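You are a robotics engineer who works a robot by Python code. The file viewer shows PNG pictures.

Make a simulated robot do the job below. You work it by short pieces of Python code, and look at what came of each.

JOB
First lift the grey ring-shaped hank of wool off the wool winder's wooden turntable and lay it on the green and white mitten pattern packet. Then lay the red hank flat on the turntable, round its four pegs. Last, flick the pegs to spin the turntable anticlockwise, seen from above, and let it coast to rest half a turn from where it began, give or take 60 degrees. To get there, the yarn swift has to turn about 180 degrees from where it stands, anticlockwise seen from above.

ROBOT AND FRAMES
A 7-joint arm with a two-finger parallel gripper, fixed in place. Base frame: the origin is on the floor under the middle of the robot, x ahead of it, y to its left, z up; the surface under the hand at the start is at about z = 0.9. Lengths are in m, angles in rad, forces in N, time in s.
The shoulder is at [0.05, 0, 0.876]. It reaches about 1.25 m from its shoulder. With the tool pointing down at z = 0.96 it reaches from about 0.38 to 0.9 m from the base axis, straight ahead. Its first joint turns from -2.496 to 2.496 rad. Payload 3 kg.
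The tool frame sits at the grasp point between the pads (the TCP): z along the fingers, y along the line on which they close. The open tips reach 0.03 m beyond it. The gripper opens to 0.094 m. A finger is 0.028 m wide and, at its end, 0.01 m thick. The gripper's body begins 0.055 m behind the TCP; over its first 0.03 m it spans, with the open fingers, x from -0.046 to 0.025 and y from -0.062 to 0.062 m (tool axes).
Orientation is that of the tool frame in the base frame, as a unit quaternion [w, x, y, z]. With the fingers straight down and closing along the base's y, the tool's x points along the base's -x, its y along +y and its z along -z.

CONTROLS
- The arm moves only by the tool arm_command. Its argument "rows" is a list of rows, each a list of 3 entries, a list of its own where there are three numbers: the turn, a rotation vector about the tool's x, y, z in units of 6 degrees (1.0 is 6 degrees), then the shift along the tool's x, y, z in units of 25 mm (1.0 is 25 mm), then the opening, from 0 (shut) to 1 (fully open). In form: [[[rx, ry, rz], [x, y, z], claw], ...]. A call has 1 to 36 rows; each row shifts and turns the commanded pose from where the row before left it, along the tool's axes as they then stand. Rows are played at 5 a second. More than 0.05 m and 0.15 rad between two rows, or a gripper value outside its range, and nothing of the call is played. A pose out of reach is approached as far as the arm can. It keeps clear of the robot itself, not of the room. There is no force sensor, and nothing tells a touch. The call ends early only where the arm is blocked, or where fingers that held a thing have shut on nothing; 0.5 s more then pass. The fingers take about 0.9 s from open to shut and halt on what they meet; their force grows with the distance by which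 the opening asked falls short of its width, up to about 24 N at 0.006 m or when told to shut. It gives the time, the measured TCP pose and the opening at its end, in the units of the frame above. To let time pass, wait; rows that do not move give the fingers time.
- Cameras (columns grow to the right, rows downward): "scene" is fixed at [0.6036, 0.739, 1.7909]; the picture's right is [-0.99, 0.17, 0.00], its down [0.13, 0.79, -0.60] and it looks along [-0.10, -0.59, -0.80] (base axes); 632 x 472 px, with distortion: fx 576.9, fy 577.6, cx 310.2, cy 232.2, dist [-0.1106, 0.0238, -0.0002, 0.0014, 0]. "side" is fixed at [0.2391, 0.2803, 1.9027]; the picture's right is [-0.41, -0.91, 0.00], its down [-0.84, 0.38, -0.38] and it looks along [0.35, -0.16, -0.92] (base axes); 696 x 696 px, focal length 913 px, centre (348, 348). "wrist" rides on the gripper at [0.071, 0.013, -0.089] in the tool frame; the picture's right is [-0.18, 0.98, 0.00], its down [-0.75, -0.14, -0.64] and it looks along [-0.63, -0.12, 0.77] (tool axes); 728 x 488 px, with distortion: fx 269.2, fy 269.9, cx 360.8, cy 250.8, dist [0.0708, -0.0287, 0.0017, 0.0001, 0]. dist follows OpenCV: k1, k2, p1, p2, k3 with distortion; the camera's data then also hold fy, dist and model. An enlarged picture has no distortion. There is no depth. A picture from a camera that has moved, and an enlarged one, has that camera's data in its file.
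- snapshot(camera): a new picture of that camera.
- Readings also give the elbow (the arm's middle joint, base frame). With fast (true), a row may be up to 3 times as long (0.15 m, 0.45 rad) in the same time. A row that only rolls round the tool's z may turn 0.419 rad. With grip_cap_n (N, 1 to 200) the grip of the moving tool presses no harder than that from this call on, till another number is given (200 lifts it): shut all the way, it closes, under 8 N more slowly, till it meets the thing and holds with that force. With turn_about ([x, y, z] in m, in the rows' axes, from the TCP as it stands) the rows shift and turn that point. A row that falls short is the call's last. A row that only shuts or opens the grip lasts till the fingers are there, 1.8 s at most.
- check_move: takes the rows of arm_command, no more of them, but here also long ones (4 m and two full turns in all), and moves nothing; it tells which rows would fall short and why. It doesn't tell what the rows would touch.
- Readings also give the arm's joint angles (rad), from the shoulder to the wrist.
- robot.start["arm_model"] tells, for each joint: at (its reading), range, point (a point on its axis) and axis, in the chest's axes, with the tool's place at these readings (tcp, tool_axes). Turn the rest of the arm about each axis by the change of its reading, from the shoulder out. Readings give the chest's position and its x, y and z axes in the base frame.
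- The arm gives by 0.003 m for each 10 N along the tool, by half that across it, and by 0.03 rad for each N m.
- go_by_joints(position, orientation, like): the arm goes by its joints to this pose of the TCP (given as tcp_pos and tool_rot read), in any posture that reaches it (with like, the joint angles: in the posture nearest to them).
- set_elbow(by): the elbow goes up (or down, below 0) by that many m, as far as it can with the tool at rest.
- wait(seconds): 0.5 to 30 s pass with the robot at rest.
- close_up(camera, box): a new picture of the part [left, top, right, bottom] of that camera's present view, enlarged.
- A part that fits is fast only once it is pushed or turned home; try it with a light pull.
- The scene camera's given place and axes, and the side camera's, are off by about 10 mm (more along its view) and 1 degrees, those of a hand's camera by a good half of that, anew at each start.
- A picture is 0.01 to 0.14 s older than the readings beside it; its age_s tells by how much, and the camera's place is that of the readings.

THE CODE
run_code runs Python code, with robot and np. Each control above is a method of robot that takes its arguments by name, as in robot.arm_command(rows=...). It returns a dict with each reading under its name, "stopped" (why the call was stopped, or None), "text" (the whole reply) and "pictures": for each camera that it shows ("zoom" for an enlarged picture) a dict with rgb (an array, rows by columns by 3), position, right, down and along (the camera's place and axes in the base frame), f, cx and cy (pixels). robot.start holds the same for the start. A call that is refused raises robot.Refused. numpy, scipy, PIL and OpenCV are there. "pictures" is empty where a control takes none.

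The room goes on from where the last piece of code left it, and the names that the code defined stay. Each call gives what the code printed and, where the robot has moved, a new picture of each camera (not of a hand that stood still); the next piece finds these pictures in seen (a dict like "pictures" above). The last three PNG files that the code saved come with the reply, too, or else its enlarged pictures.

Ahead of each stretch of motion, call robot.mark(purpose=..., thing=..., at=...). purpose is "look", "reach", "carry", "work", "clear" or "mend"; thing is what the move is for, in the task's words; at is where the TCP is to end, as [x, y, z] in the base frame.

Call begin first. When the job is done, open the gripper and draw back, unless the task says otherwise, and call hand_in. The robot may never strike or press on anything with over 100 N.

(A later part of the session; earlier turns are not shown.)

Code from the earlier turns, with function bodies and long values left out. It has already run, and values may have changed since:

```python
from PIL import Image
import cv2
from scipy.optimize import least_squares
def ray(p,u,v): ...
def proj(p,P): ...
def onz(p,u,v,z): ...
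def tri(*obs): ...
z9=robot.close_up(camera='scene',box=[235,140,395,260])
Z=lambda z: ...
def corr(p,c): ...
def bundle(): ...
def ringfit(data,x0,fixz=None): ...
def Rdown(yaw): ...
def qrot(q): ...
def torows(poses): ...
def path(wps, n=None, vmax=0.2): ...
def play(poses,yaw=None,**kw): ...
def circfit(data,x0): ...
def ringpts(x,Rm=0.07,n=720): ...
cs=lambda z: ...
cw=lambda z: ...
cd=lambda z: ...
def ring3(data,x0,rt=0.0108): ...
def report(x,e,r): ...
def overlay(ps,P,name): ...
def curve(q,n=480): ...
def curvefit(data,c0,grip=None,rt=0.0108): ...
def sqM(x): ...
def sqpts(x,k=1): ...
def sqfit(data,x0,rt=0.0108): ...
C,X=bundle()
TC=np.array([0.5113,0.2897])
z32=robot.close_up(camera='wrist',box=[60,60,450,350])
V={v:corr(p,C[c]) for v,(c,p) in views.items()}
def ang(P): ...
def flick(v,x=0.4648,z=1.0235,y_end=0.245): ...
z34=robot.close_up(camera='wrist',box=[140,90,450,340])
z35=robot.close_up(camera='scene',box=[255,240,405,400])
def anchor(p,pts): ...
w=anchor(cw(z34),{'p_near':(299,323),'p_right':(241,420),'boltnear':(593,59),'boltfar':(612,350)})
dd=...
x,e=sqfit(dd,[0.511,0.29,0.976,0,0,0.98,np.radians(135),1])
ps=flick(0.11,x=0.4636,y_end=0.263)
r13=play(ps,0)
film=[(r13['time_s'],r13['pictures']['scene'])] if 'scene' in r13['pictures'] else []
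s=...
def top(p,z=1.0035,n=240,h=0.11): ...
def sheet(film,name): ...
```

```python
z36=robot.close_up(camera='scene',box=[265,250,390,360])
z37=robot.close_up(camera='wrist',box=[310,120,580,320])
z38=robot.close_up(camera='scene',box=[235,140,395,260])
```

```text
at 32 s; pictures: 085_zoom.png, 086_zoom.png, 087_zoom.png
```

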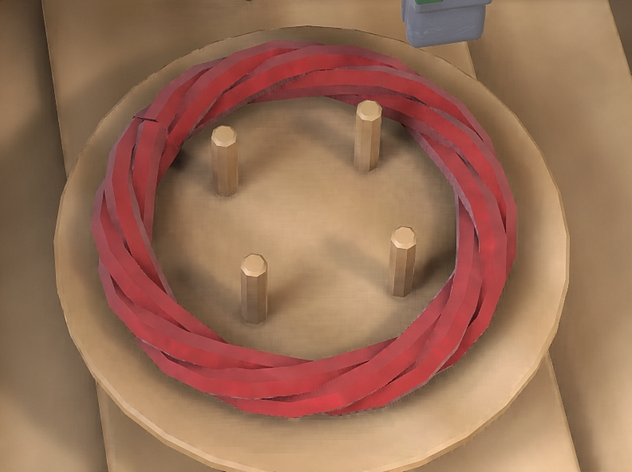

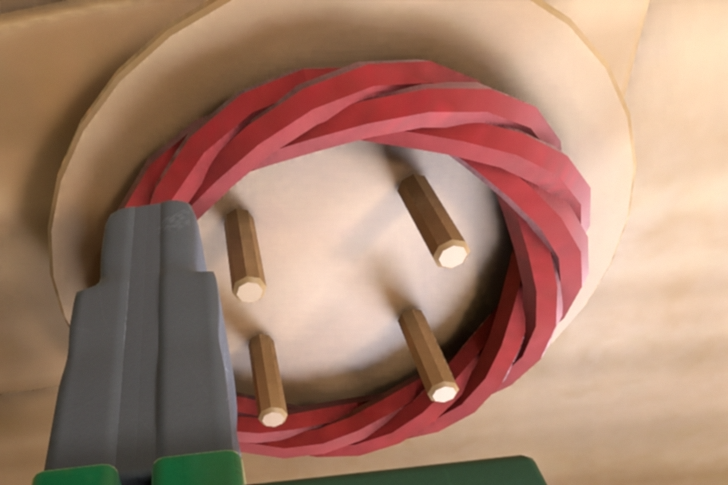

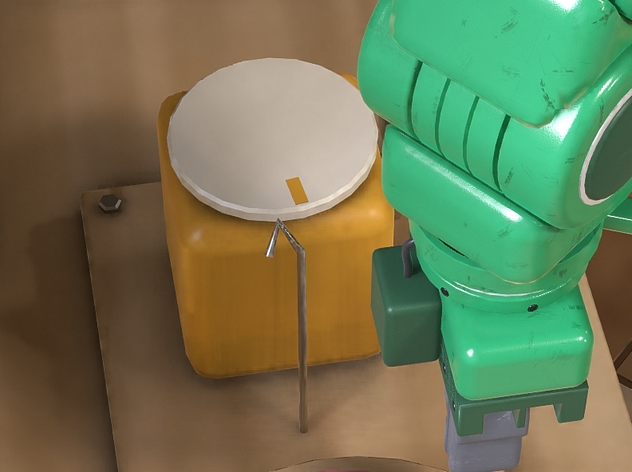

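```python
c=cs(z36);pg=[onz(c,*uv,1.0035) for uv in[(223,135),(369,109),(403,236),(253,264)]]
print(np.mean(pg,0),[round(ang(p),1) for p in pg],'seam',ang(onz(c,150,120,0.985)))
w=cw(z37);pw=[onz(w,*uv,1.0035) for uv in[(249,291),(452,256),(444,393),(273,418)]];print(np.mean(pw,0),[round(ang(p),1) for p in pw])
def sim(v,al,b,din,rc,e,r=0.04,rp=0.005,dt=0.001):
    ph=0;w=0;s=-0.02;first=True
    for i in range(6000):
        s+=v*dt;px,py=r*np.cos(ph),r*np.sin(ph);sb=max(0,(din+rc-px)/(rp+rc))
        if sb<1 and ph<1.2:
            be=np.arcsin(sb);gap=py-(s-rc+(rp+rc)*np.cos(be));wn=v*np.cos(be)/np.cos(ph-be)/r
            if gap<=0 and w<wn: w=wn+e*(wn-w);first=False
        w=max(0,w-(al+b*w)*dt);ph+=w*dt
        if w==0 and s>0.05:break
    return np.degrees(ph)
from scipy.optimize import brentq
for din,rc in((0.035,0),(0.036,0.003)):
  for e in(0.0,0.2):
    for b in(0,0.7,2,4,6.5):
        try: al=brentq(lambda a:sim(0.11,a,b,din,rc,e)-47,0.05,60,xtol=0.02)
        except Exception: continue
        print(din,rc,e,b,round(al,1),[round(47+sim(v,al,b,din,rc,e)) for v in(0.24,0.26,0.28,0.30,0.33)])
```

```text
[0.5114 0.2896 1.0035] [np.float64(-42.7), np.float64(-133.0), np.float64(137.2), np.float64(47.0)] seam -42.30905747221076
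[0.514  0.2899 1.0035] [np.float64(-130.4), np.float64(133.8), np.float64(44.4), np.float64(-40.5)]
0.035 0 0.0 0 15.6 [162, 176, 193, 210, 238]
0.035 0 0.0 0.7 14.2 [154, 165, 178, 192, 213]
0.035 0 0.0 2 11.7 [142, 151, 160, 170, 185]
0.035 0 0.0 4 8.5 [130, 136, 142, 149, 159]
0.035 0 0.0 6.5 5.1 [120, 125, 129, 134, 141]
0.035 0 0.2 0 15.6 [142, 158, 176, 195, 226]
0.035 0 0.2 0.7 14.2 [135, 145, 159, 174, 197]
0.035 0 0.2 2 11.7 [142, 155, 155, 148, 164]
0.035 0 0.2 4 8.5 [130, 136, 143, 148, 160]
0.035 0 0.2 6.5 5.1 [120, 125, 129, 134, 141]
0.036 0.003 0.0 0 9.0 [183, 203, 226, 250, 289]
0.036 0.003 0.0 0.7 7.9 [164, 179, 195, 211, 237]
0.036 0.003 0.0 2 6.0 [144, 154, 163, 174, 189]
0.036 0.003 0.0 4 3.6 [127, 133, 139, 146, 155]
0.036 0.003 0.0 6.5 1.2 [116, 120, 124, 128, 134]
0.036 0.003 0.2 0 9.0 [212, 241, 272, 305, 360]
0.036 0.003 0.2 0.7 7.9 [180, 200, 220, 242, 275]
0.036 0.003 0.2 2 6.0 [148, 160, 172, 185, 205]
0.036 0.003 0.2 4 3.6 [127, 129, 137, 145, 157]
0.036 0.003 0.2 6.5 1.2 [116, 120, 124, 129, 135]
at 32 s; pictures: none, as the robot has not moved
```

```python
a=np.radians(47.1);nn=np.array([np.cos(a),np.sin(a)]);tt=np.array([-np.sin(a),np.cos(a)])
lane=lambda s,z,off=0.0488:np.r_[TC+off*nn+s*tt,z]
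st=lane(-0.135,1.0235)
ps,y=path([(0.58,0.236,1.055,36,0),(*st,47,0)],vmax=0.18)
v=0.285;Rf=Rdown(47)
fl=[(lane(-0.135+v*0.2*k,1.0235),Rf,0) for k in(1,2,3)]+[(lane(0.088,1.036),Rf,0),(lane(0.125,1.06),Rf,0),(lane(0.14,1.08),Rf,0)]
print(robot.check_move(rows=torows(ps+fl))['text'])
robot.mark(purpose='reach',thing='pegs of the turntable, for a brisker flick',at=[float(q) for q in st])
r14=play(ps,y)
```

```text
every row is in reach
time_s: 34.7
tcp_pos: [0.6426, 0.2314, 1.0227]
tool_rot: [-0.001, -0.398, 0.918, -0.001]
width: 0.0001
joint angles: [-0.702, 0.178, 0.278, 0.316, -0.489, 0.435, -0.281]
elbow: [0.4338, 0.1069, 1.3877]
joints allow a turn about the tool's z of: [3.491, -2.793]
chest position: [0.0003, 0.0001, 0.9614]
chest axes: [[1.0, 0.0004, -0.0001], [-0.0004, 1.0, -0.0001], [0.0001, 0.0001, 1.0]]
cmd [0.6434 0.2336 1.0235] err [-0.0008 -0.0022 -0.0008] [-0.1507  0.0594 -0.1216]
at 35 s; pictures: scene, wrist, side
```

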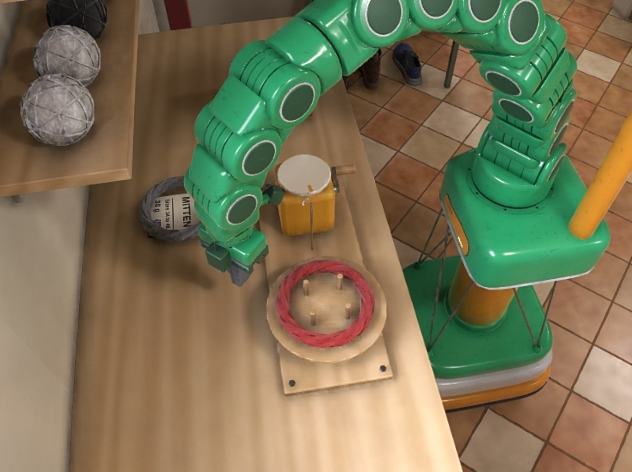

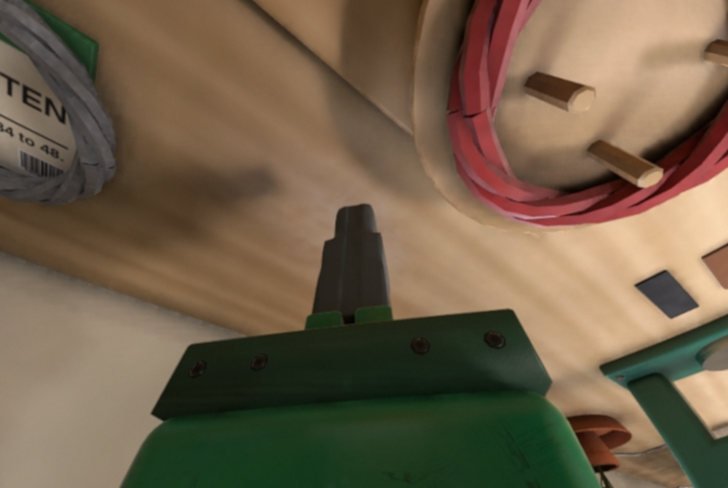

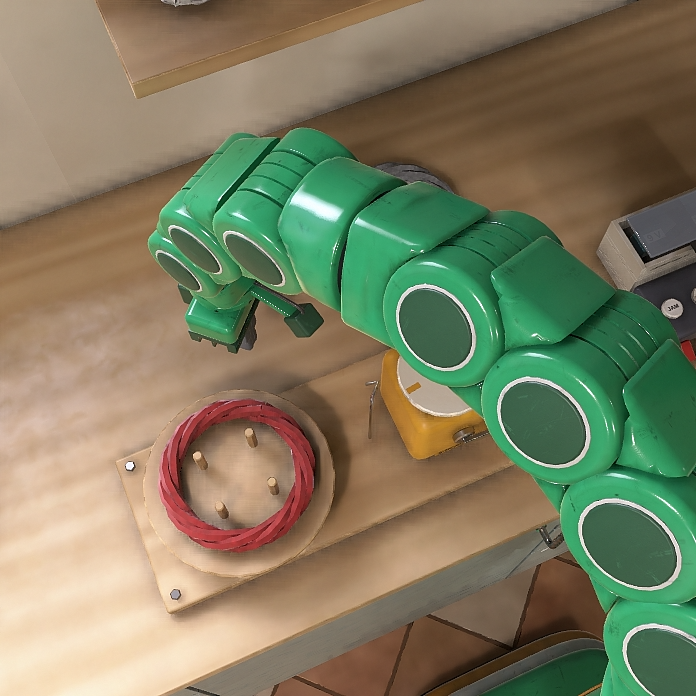

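```python
o=0.0495
fl=[(lane(-0.135+v*0.2*k,1.0238,o),Rf,0) for k in(1,2,3)]+[(lane(0.088,1.036,o),Rf,0),(lane(0.125,1.06,o),Rf,0),(lane(0.14,1.08,o),Rf,0)]
robot.mark(purpose='work',thing='flick the pegs to spin the turntable anticlockwise',at=[float(q) for q in fl[-1][0]])
r15=play(fl,47,fast=True)
film=[]
for i in range(6):
    s=robot.snapshot(camera='scene');film.append((i,s['pictures']['scene']))
sheet(film,'film.png')
z39=robot.close_up(camera='scene',box=[265,250,390,360])
z40=robot.close_up(camera='scene',box=[235,140,395,260])
Image.fromarray(Z(z39)['rgb']).save('a.png');Image.fromarray(Z(z40)['rgb']).save('b.png')
```

```text
time_s: 36.5
tcp_pos: [0.4389, 0.4199, 1.0803]
tool_rot: [0.0, -0.397, 0.918, -0.001]
width: 0.0001
joint angles: [-0.974, 0.126, 0.136, 0.368, -0.265, 0.431, 0.129]
elbow: [0.2995, 0.2235, 1.4479]
joints allow a turn about the tool's z of: [3.316, -3.316]
chest position: [0.0002, 0.0001, 0.9614]
chest axes: [[1.0, 0.0004, 0.0], [-0.0004, 1.0, -0.0001], [0.0, 0.0001, 1.0]]
cmd [0.4424 0.4213 1.08  ] err [-0.0035 -0.0014  0.0003] [-0.1051 -0.0457 -0.2267]
at 37 s; pictures: scene, wrist, side, film.png, a.png, b.png
```

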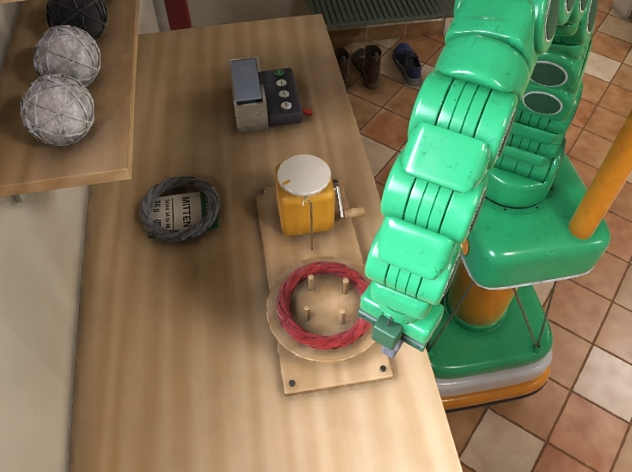

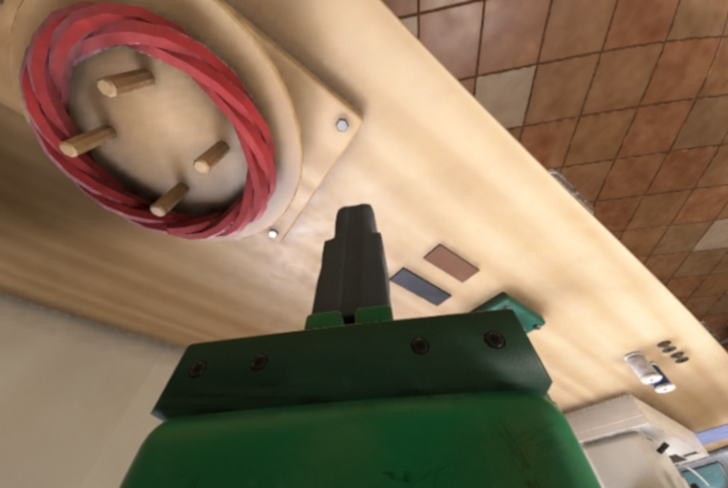

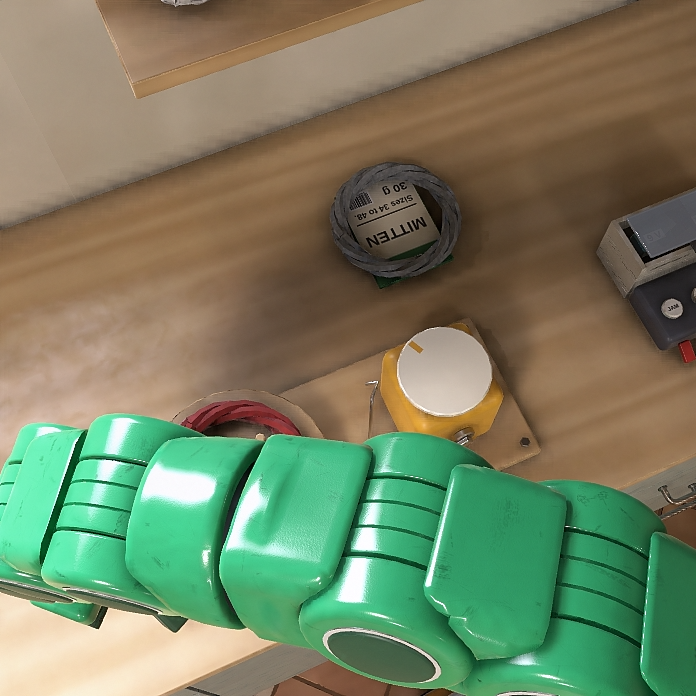

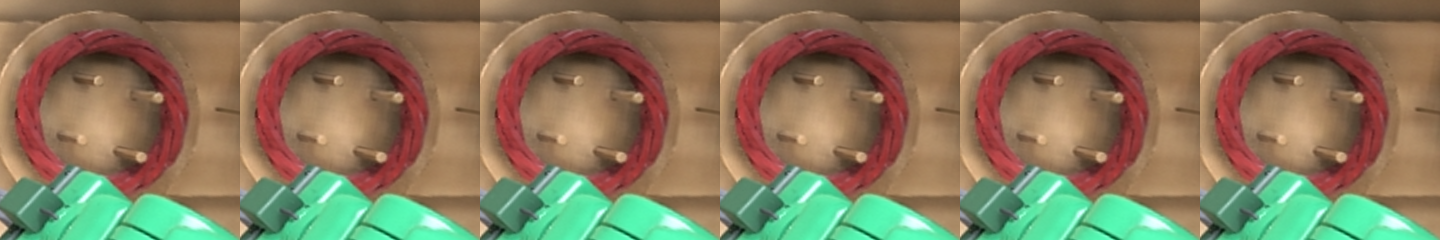

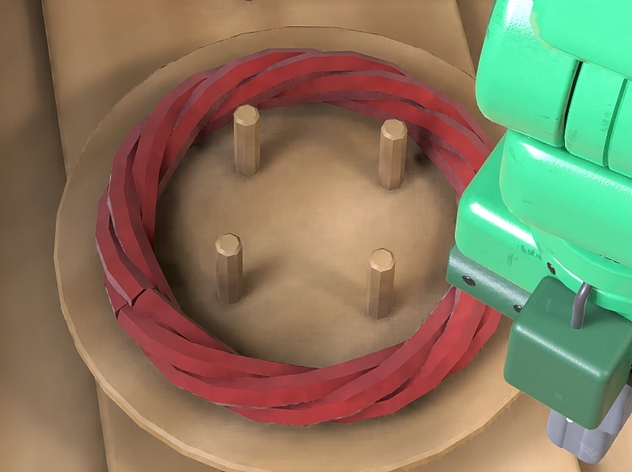

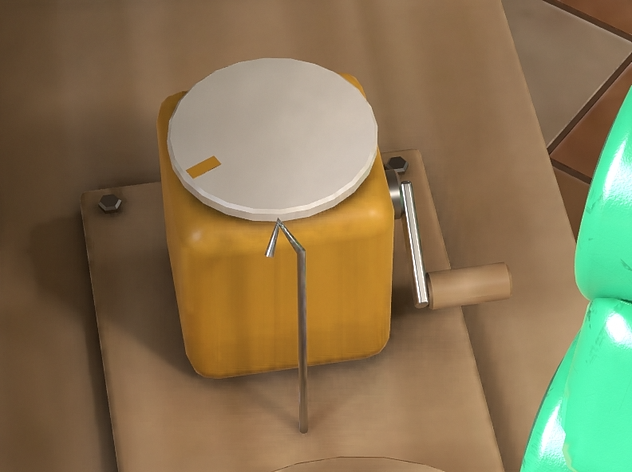

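```python
c=cs(z39);pg=[onz(c,*uv,1.0035) for uv in[(246,114),(393,129),(382,259),(228,244)]]
print(np.mean(pg,0),[round(ang(p),1) for p in pg],'seam',ang(onz(c,131,301,0.985)))
def discang(z,uv):
    P=onz(cs(z),*uv,1.039)-onz(cs(z),273,133,1.039);return np.degrees(np.arctan2(P[1],P[0]))
print(discang(z9,(260,72)),discang(z38,(297,191)),discang(z40,(203,167)))
from scipy.optimize import fsolve
mods=[]
for din,rc in((0.033,0),(0.035,0),(0.036,0.003),(0.034,0.003)):
  for e in(0.0,0.2):
    for k in(1.0,0.85,0.7):
        s=least_squares(lambda q:[sim(0.11,q[0],q[1],din,rc,e)-47,sim(0.285*k,q[0],q[1],din,rc,e)-73.5],[5,5],bounds=([0.3,0],[60,30]),diff_step=0.03,max_nfev=25)
        mods.append((din,rc,e,k,*s.x));print(din,rc,e,k,s.x,s.fun,[round(sim(vv*k,*s.x,din,rc,e)) for vv in(0.2,0.24,0.285,0.35,0.4,0.45,0.5)])
```

```text
[0.5113 0.2899 1.0035] [np.float64(-61.1), np.float64(-151.2), np.float64(119.2), np.float64(29.2)] seam 20.3876896431757
-90.00155144485959 98.03460436170155 23.73554504145658
0.033 0 0.0 1.0 [14.5588  7.8311] [-0.  0.] [59, 65, 74, 85, 95, 104, 114]
0.033 0 0.0 0.85 [18.2324  4.6516] [-0. -0.] [57, 65, 73, 87, 99, 109, 121]
0.033 0 0.0 0.7 [23.6171  0.7654] [-0. -0.] [54, 62, 73, 92, 108, 126, 145]
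0.033 0 0.2 1.0 [14.5575  7.8336] [0. 0.] [59, 66, 74, 85, 95, 104, 114]
0.033 0 0.2 0.85 [18.2896  4.6053] [0. 0.] [57, 65, 74, 87, 99, 110, 122]
0.033 0 0.2 0.7 [23.675   0.7294] [ 0. -0.] [54, 63, 73, 92, 108, 132, 110]
0.035 0 0.0 1.0 [2.0966 9.324 ] [ 0. -0.] [59, 66, 73, 85, 93, 101, 110]
0.035 0 0.0 0.85 [4.9659 6.5902] [-0. -0.] [58, 65, 73, 86, 95, 105, 115]
0.035 0 0.0 0.7 [9.8275 3.1249] [-0.  0.] [55, 63, 74, 89, 102, 115, 129]
0.035 0 0.2 1.0 [2.0504 9.3762] [-0.  0.] [59, 66, 74, 84, 93, 101, 110]
0.035 0 0.2 0.85 [4.9236 6.6255] [0. 0.] [58, 65, 74, 86, 95, 105, 115]
0.035 0 0.2 0.7 [9.8489 3.1117] [-0. -0.] [55, 63, 73, 89, 102, 118, 108]
0.036 0.003 0.0 1.0 [0.4173 7.5904] [-0. -0.] [60, 66, 73, 85, 94, 103, 112]
0.036 0.003 0.0 0.85 [2.0276 5.4939] [-0. -0.] [58, 65, 73, 86, 96, 107, 117]
0.036 0.003 0.0 0.7 [4.8528 2.9008] [-0.  0.] [55, 63, 74, 90, 104, 117, 132]
0.036 0.003 0.2 1.0 [0.4174 7.5904] [0. 0.] [60, 66, 74, 86, 94, 99, 110]
0.036 0.003 0.2 0.85 [1.9571 5.5707] [-0.  0.] [58, 65, 74, 87, 92, 105, 117]
0.036 0.003 0.2 0.7 [4.4979 3.1891] [ 0. -0.] [54, 62, 73, 85, 101, 118, 134]
0.034 0.003 0.0 1.0 [4.6513 7.0064] [0. 0.] [59, 65, 74, 86, 96, 106, 116]
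0.034 0.003 0.0 0.85 [7.065  4.6106] [-0.  0.] [57, 64, 74, 88, 100, 112, 124]
0.034 0.003 0.0 0.7 [10.5055  1.7648] [-0. -0.] [53, 62, 73, 93, 109, 127, 145]
0.034 0.003 0.2 1.0 [4.6508 7.0069] [-0. -0.] [59, 65, 73, 86, 98, 108, 113]
0.034 0.003 0.2 0.85 [7.0647 4.611 ] [-0. -0.] [57, 64, 73, 90, 102, 110, 115]
0.034 0.003 0.2 0.7 [10.0288  2.0951] [ 0.0319 -0.0335] [53, 61, 73, 90, 97, 115, 135]
at 37 s; pictures: none, as the robot has not moved
```

```python
a=np.radians(209.0-18);nn=np.array([np.cos(a),np.sin(a)]);tt=np.array([-np.sin(a),np.cos(a)])
o=0.0493;v=0.47;Rf=Rdown(11);s0=-0.205
st=lane(s0,1.0238,o)
ps,y=path([(*st,11,0)],vmax=0.2)
fl=[(lane(s0+v*0.2*k,1.0236,o),Rf,0) for k in(1,2,3)]+[(lane(0.105,1.065,0.058),Rf,0),(lane(0.108,1.10,0.07),Rf,0)]
print(st,np.array([f[0] for f in fl]))
print(robot.check_move(rows=torows(ps+fl))['text'])
robot.mark(purpose='reach',thing='pegs of the turntable, for the last flick',at=[float(q) for q in st])
r16=play(ps,y)
```

```text
[0.4238 0.4815 1.0238] [[0.4417 0.3893 1.0236]
 [0.4597 0.297  1.0236]
 [0.4776 0.2047 1.0236]
 [0.4744 0.1756 1.065 ]
 [0.4632 0.1703 1.1   ]]
every row is in reach
time_s: 38.6
tcp_pos: [0.4232, 0.4819, 1.0244]
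tool_rot: [-0.001, -0.097, 0.995, -0.002]
width: 0.0001
joint angles: [-0.963, 0.169, 0.047, 0.363, -0.091, 0.394, 0.757]
elbow: [0.2908, 0.2973, 1.4114]
joints allow a turn about the tool's z of: [2.443, -4.014]
chest position: [0.0002, 0.0001, 0.9614]
chest axes: [[1.0, 0.0004, -0.0001], [-0.0004, 1.0, -0.0001], [0.0001, 0.0001, 1.0]]
cmd [0.4238 0.4815 1.0238] err [-0.0006  0.0004  0.0006] [-0.2392  0.0921  0.136 ]
at 39 s; pictures: scene, wrist, side
```

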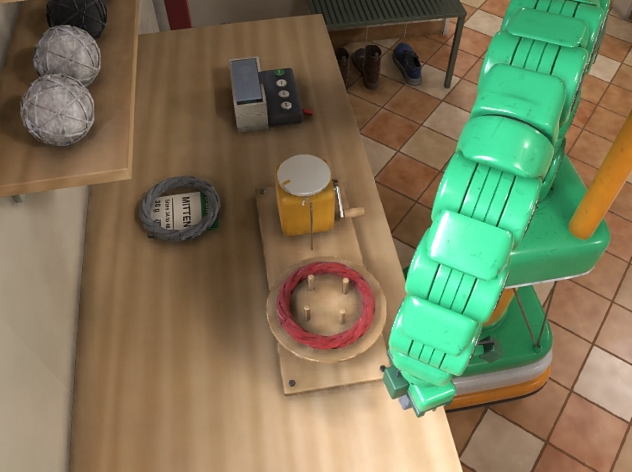

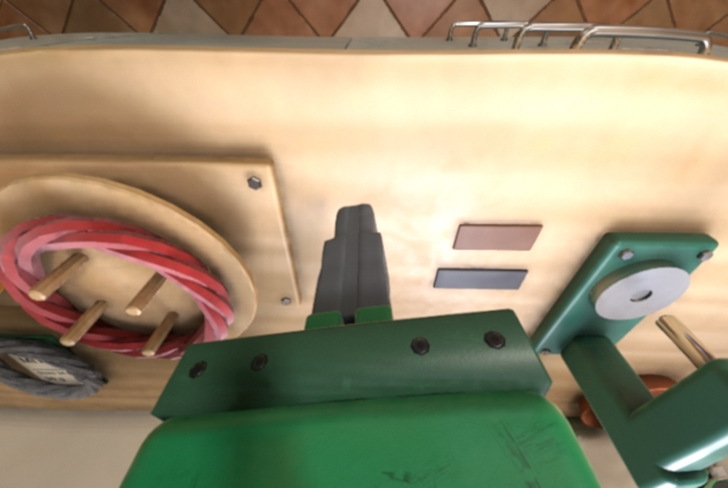

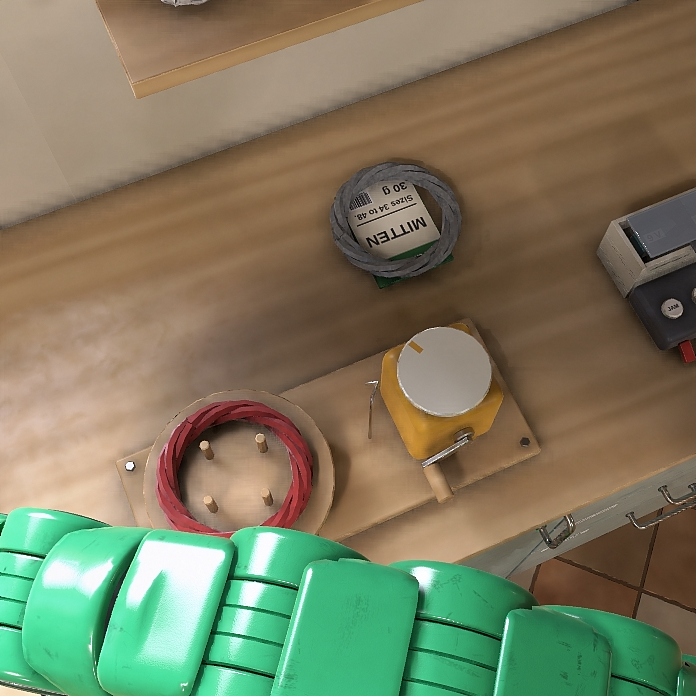

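```python
robot.mark(purpose='work',thing='flick the pegs to spin the turntable anticlockwise',at=[float(q) for q in fl[-1][0]])
r17=play(fl,11,fast=True)
film=[]
for i in range(6):
    s=robot.snapshot(camera='scene');film.append((i,s['pictures']['scene']))
sheet(film,'film.png')
z41=robot.close_up(camera='scene',box=[265,250,390,360])
z42=robot.close_up(camera='scene',box=[235,140,395,260])
Image.fromarray(Z(z41)['rgb']).save('a.png');Image.fromarray(Z(z42)['rgb']).save('b.png')
```

```text
time_s: 40.0
tcp_pos: [0.4627, 0.1714, 1.1013]
tool_rot: [0.0, -0.098, 0.995, 0.0]
width: 0.0001
joint angles: [-0.527, 0.019, 0.166, 0.471, -0.356, 0.405, 0.44]
elbow: [0.2704, 0.0351, 1.4811]
joints allow a turn about the tool's z of: [3.316, -3.84]
chest position: [0.0002, -0.0, 0.9614]
chest axes: [[1.0, 0.0004, 0.0], [-0.0004, 1.0, 0.0], [0.0, 0.0, 1.0]]
cmd [0.4632 0.1703 1.1   ] err [-0.0005  0.0011  0.0013] [0.     0.     0.2501]
at 40 s; pictures: scene, wrist, side, film.png, a.png, b.png
```

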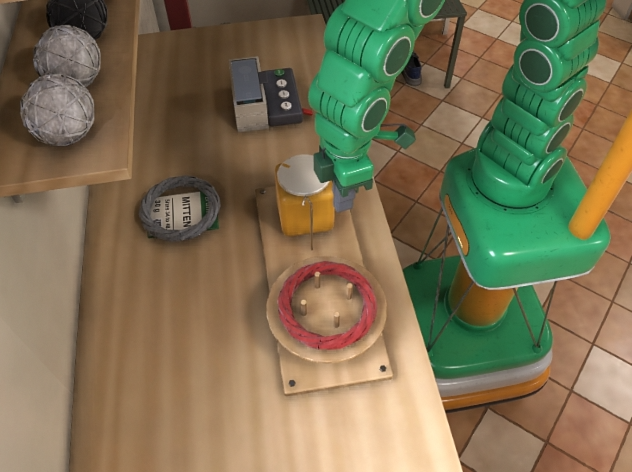

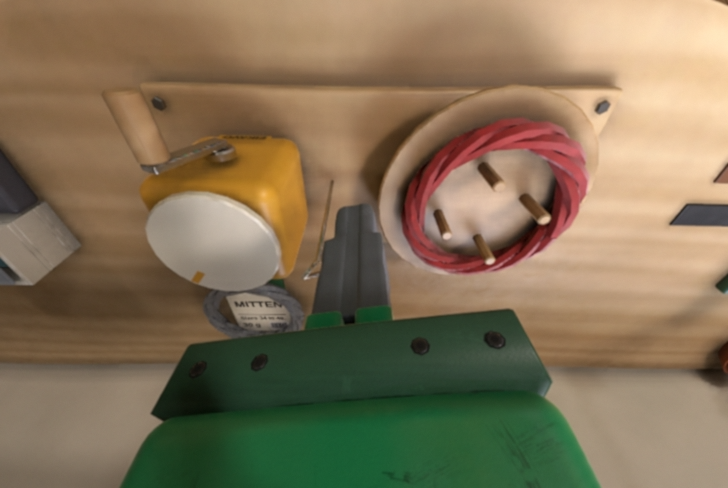

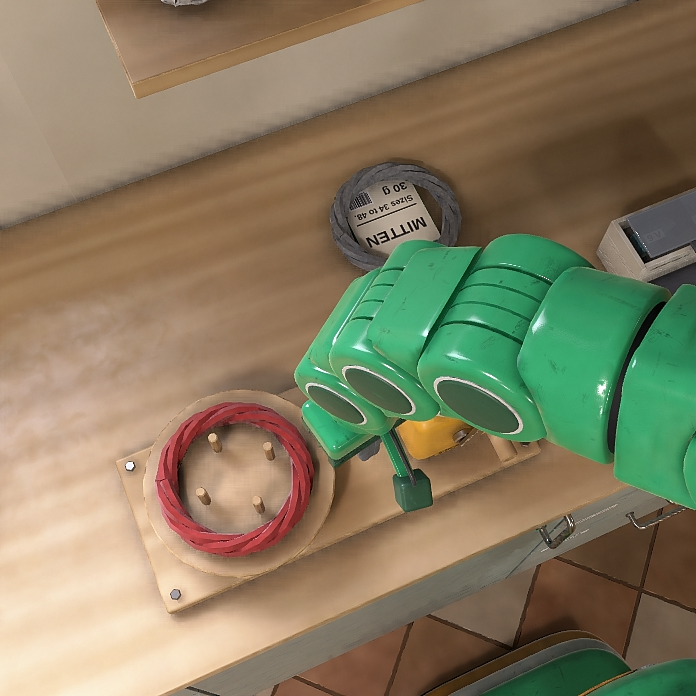

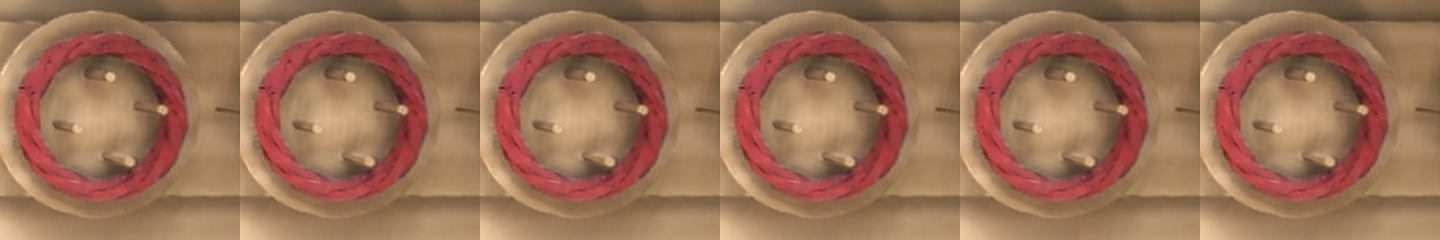

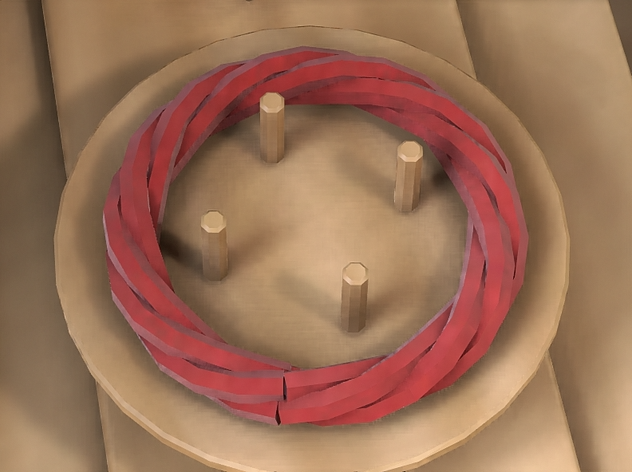

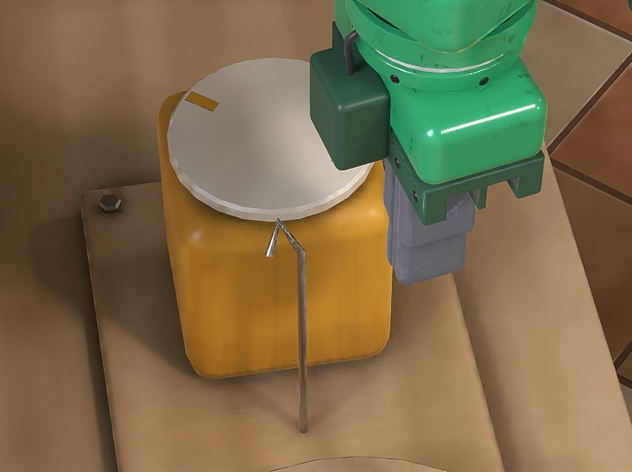

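```python
c=cs(z41);pg=[onz(c,*uv,1.0035) for uv in[(272,101),(410,151),(355,273),(212,221)]]
print([round(ang(p),1) for p in pg],'seam',ang(onz(c,284,392,0.985)),'disc',(discang(z42,(202,102))+90+720)/4)
robot.mark(purpose='clear',thing='turntable',at=[0.42,0.15,1.21])
ps,y=path([(0.452,0.166,1.145,11,0.3),(0.42,0.15,1.21,11,1.0)],vmax=0.18)
r18=play(ps,y,grip_cap_n=200)
z43=robot.close_up(camera='side',box=[120,370,360,610])
z44=robot.close_up(camera='scene',box=[255,240,405,400])
z45=robot.close_up(camera='scene',box=[120,135,400,270])
```

```text
[np.float64(-77.7), np.float64(-167.8), np.float64(102.6), np.float64(12.9)] seam 72.24864731086393 disc 192.50397979456375
time_s: 41.5
tcp_pos: [0.4208, 0.1494, 1.2081]
tool_rot: [0.0, -0.095, 0.995, -0.002]
width: 0.0941
joint angles: [-0.586, -0.03, 0.166, 0.424, -0.333, 0.515, 0.438]
elbow: [0.2084, -0.003, 1.5239]
joints allow a turn about the tool's z of: [2.793, -3.84]
chest position: [0.0002, -0.0, 0.9614]
chest axes: [[1.0, 0.0004, -0.0001], [-0.0004, 1.0, 0.0], [0.0001, 0.0, 1.0]]
cmd [0.42 0.15 1.21] err [ 0.0008 -0.0006 -0.0019] [-0.2282 -0.022  -0.0922]
at 42 s; pictures: scene, wrist, side, 115_zoom.png, 116_zoom.png, 117_zoom.png
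```

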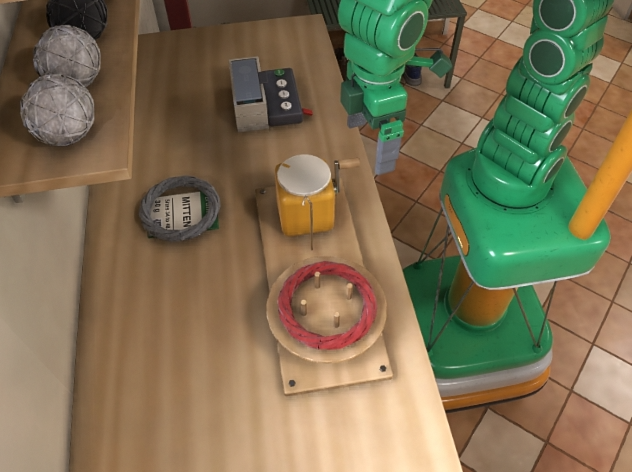

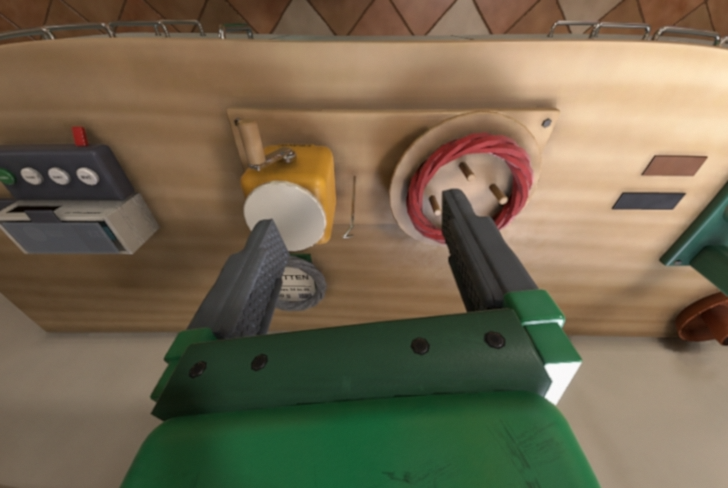

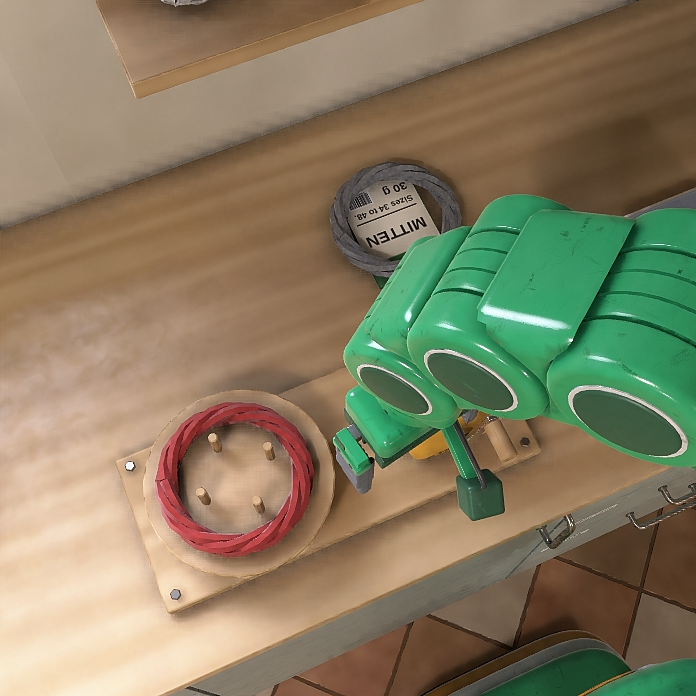

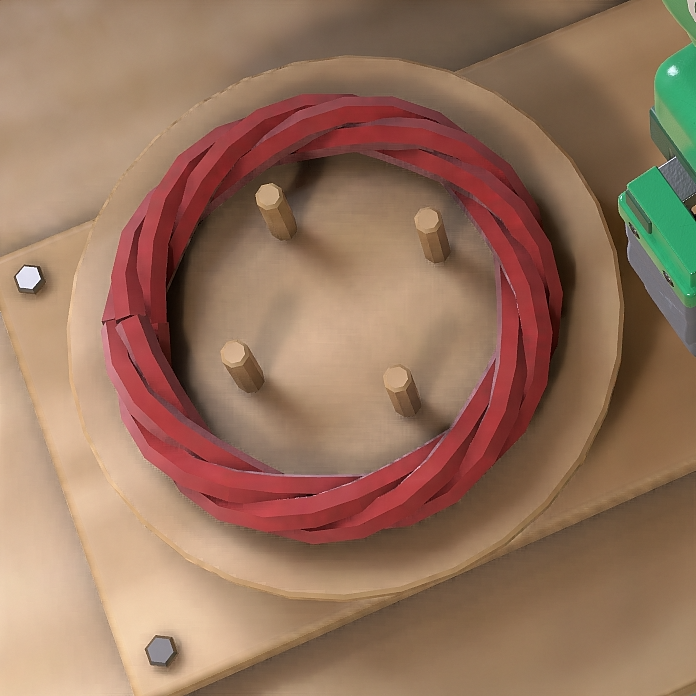

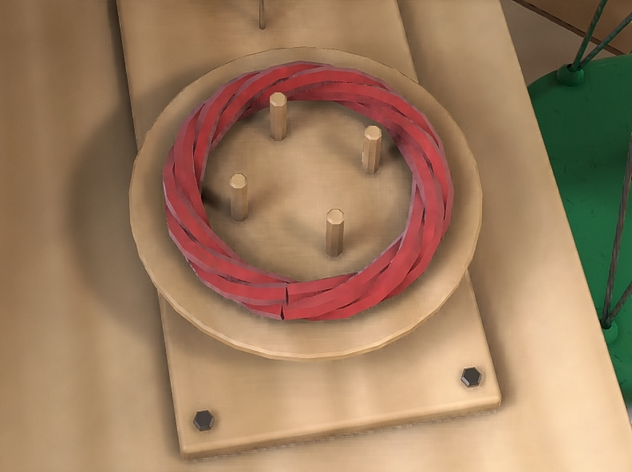

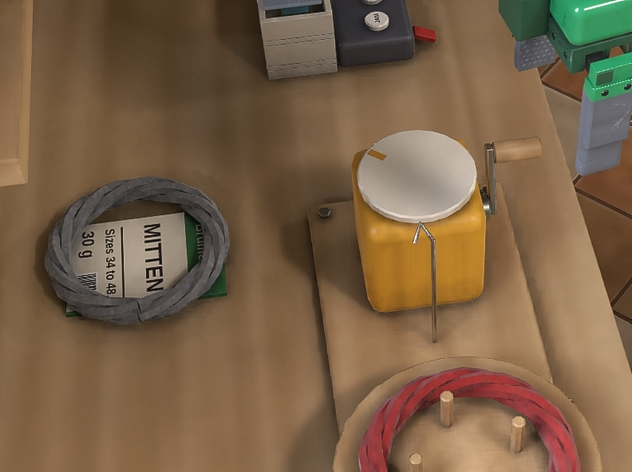

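Request:
hand_in()

```text
Handed in.
```

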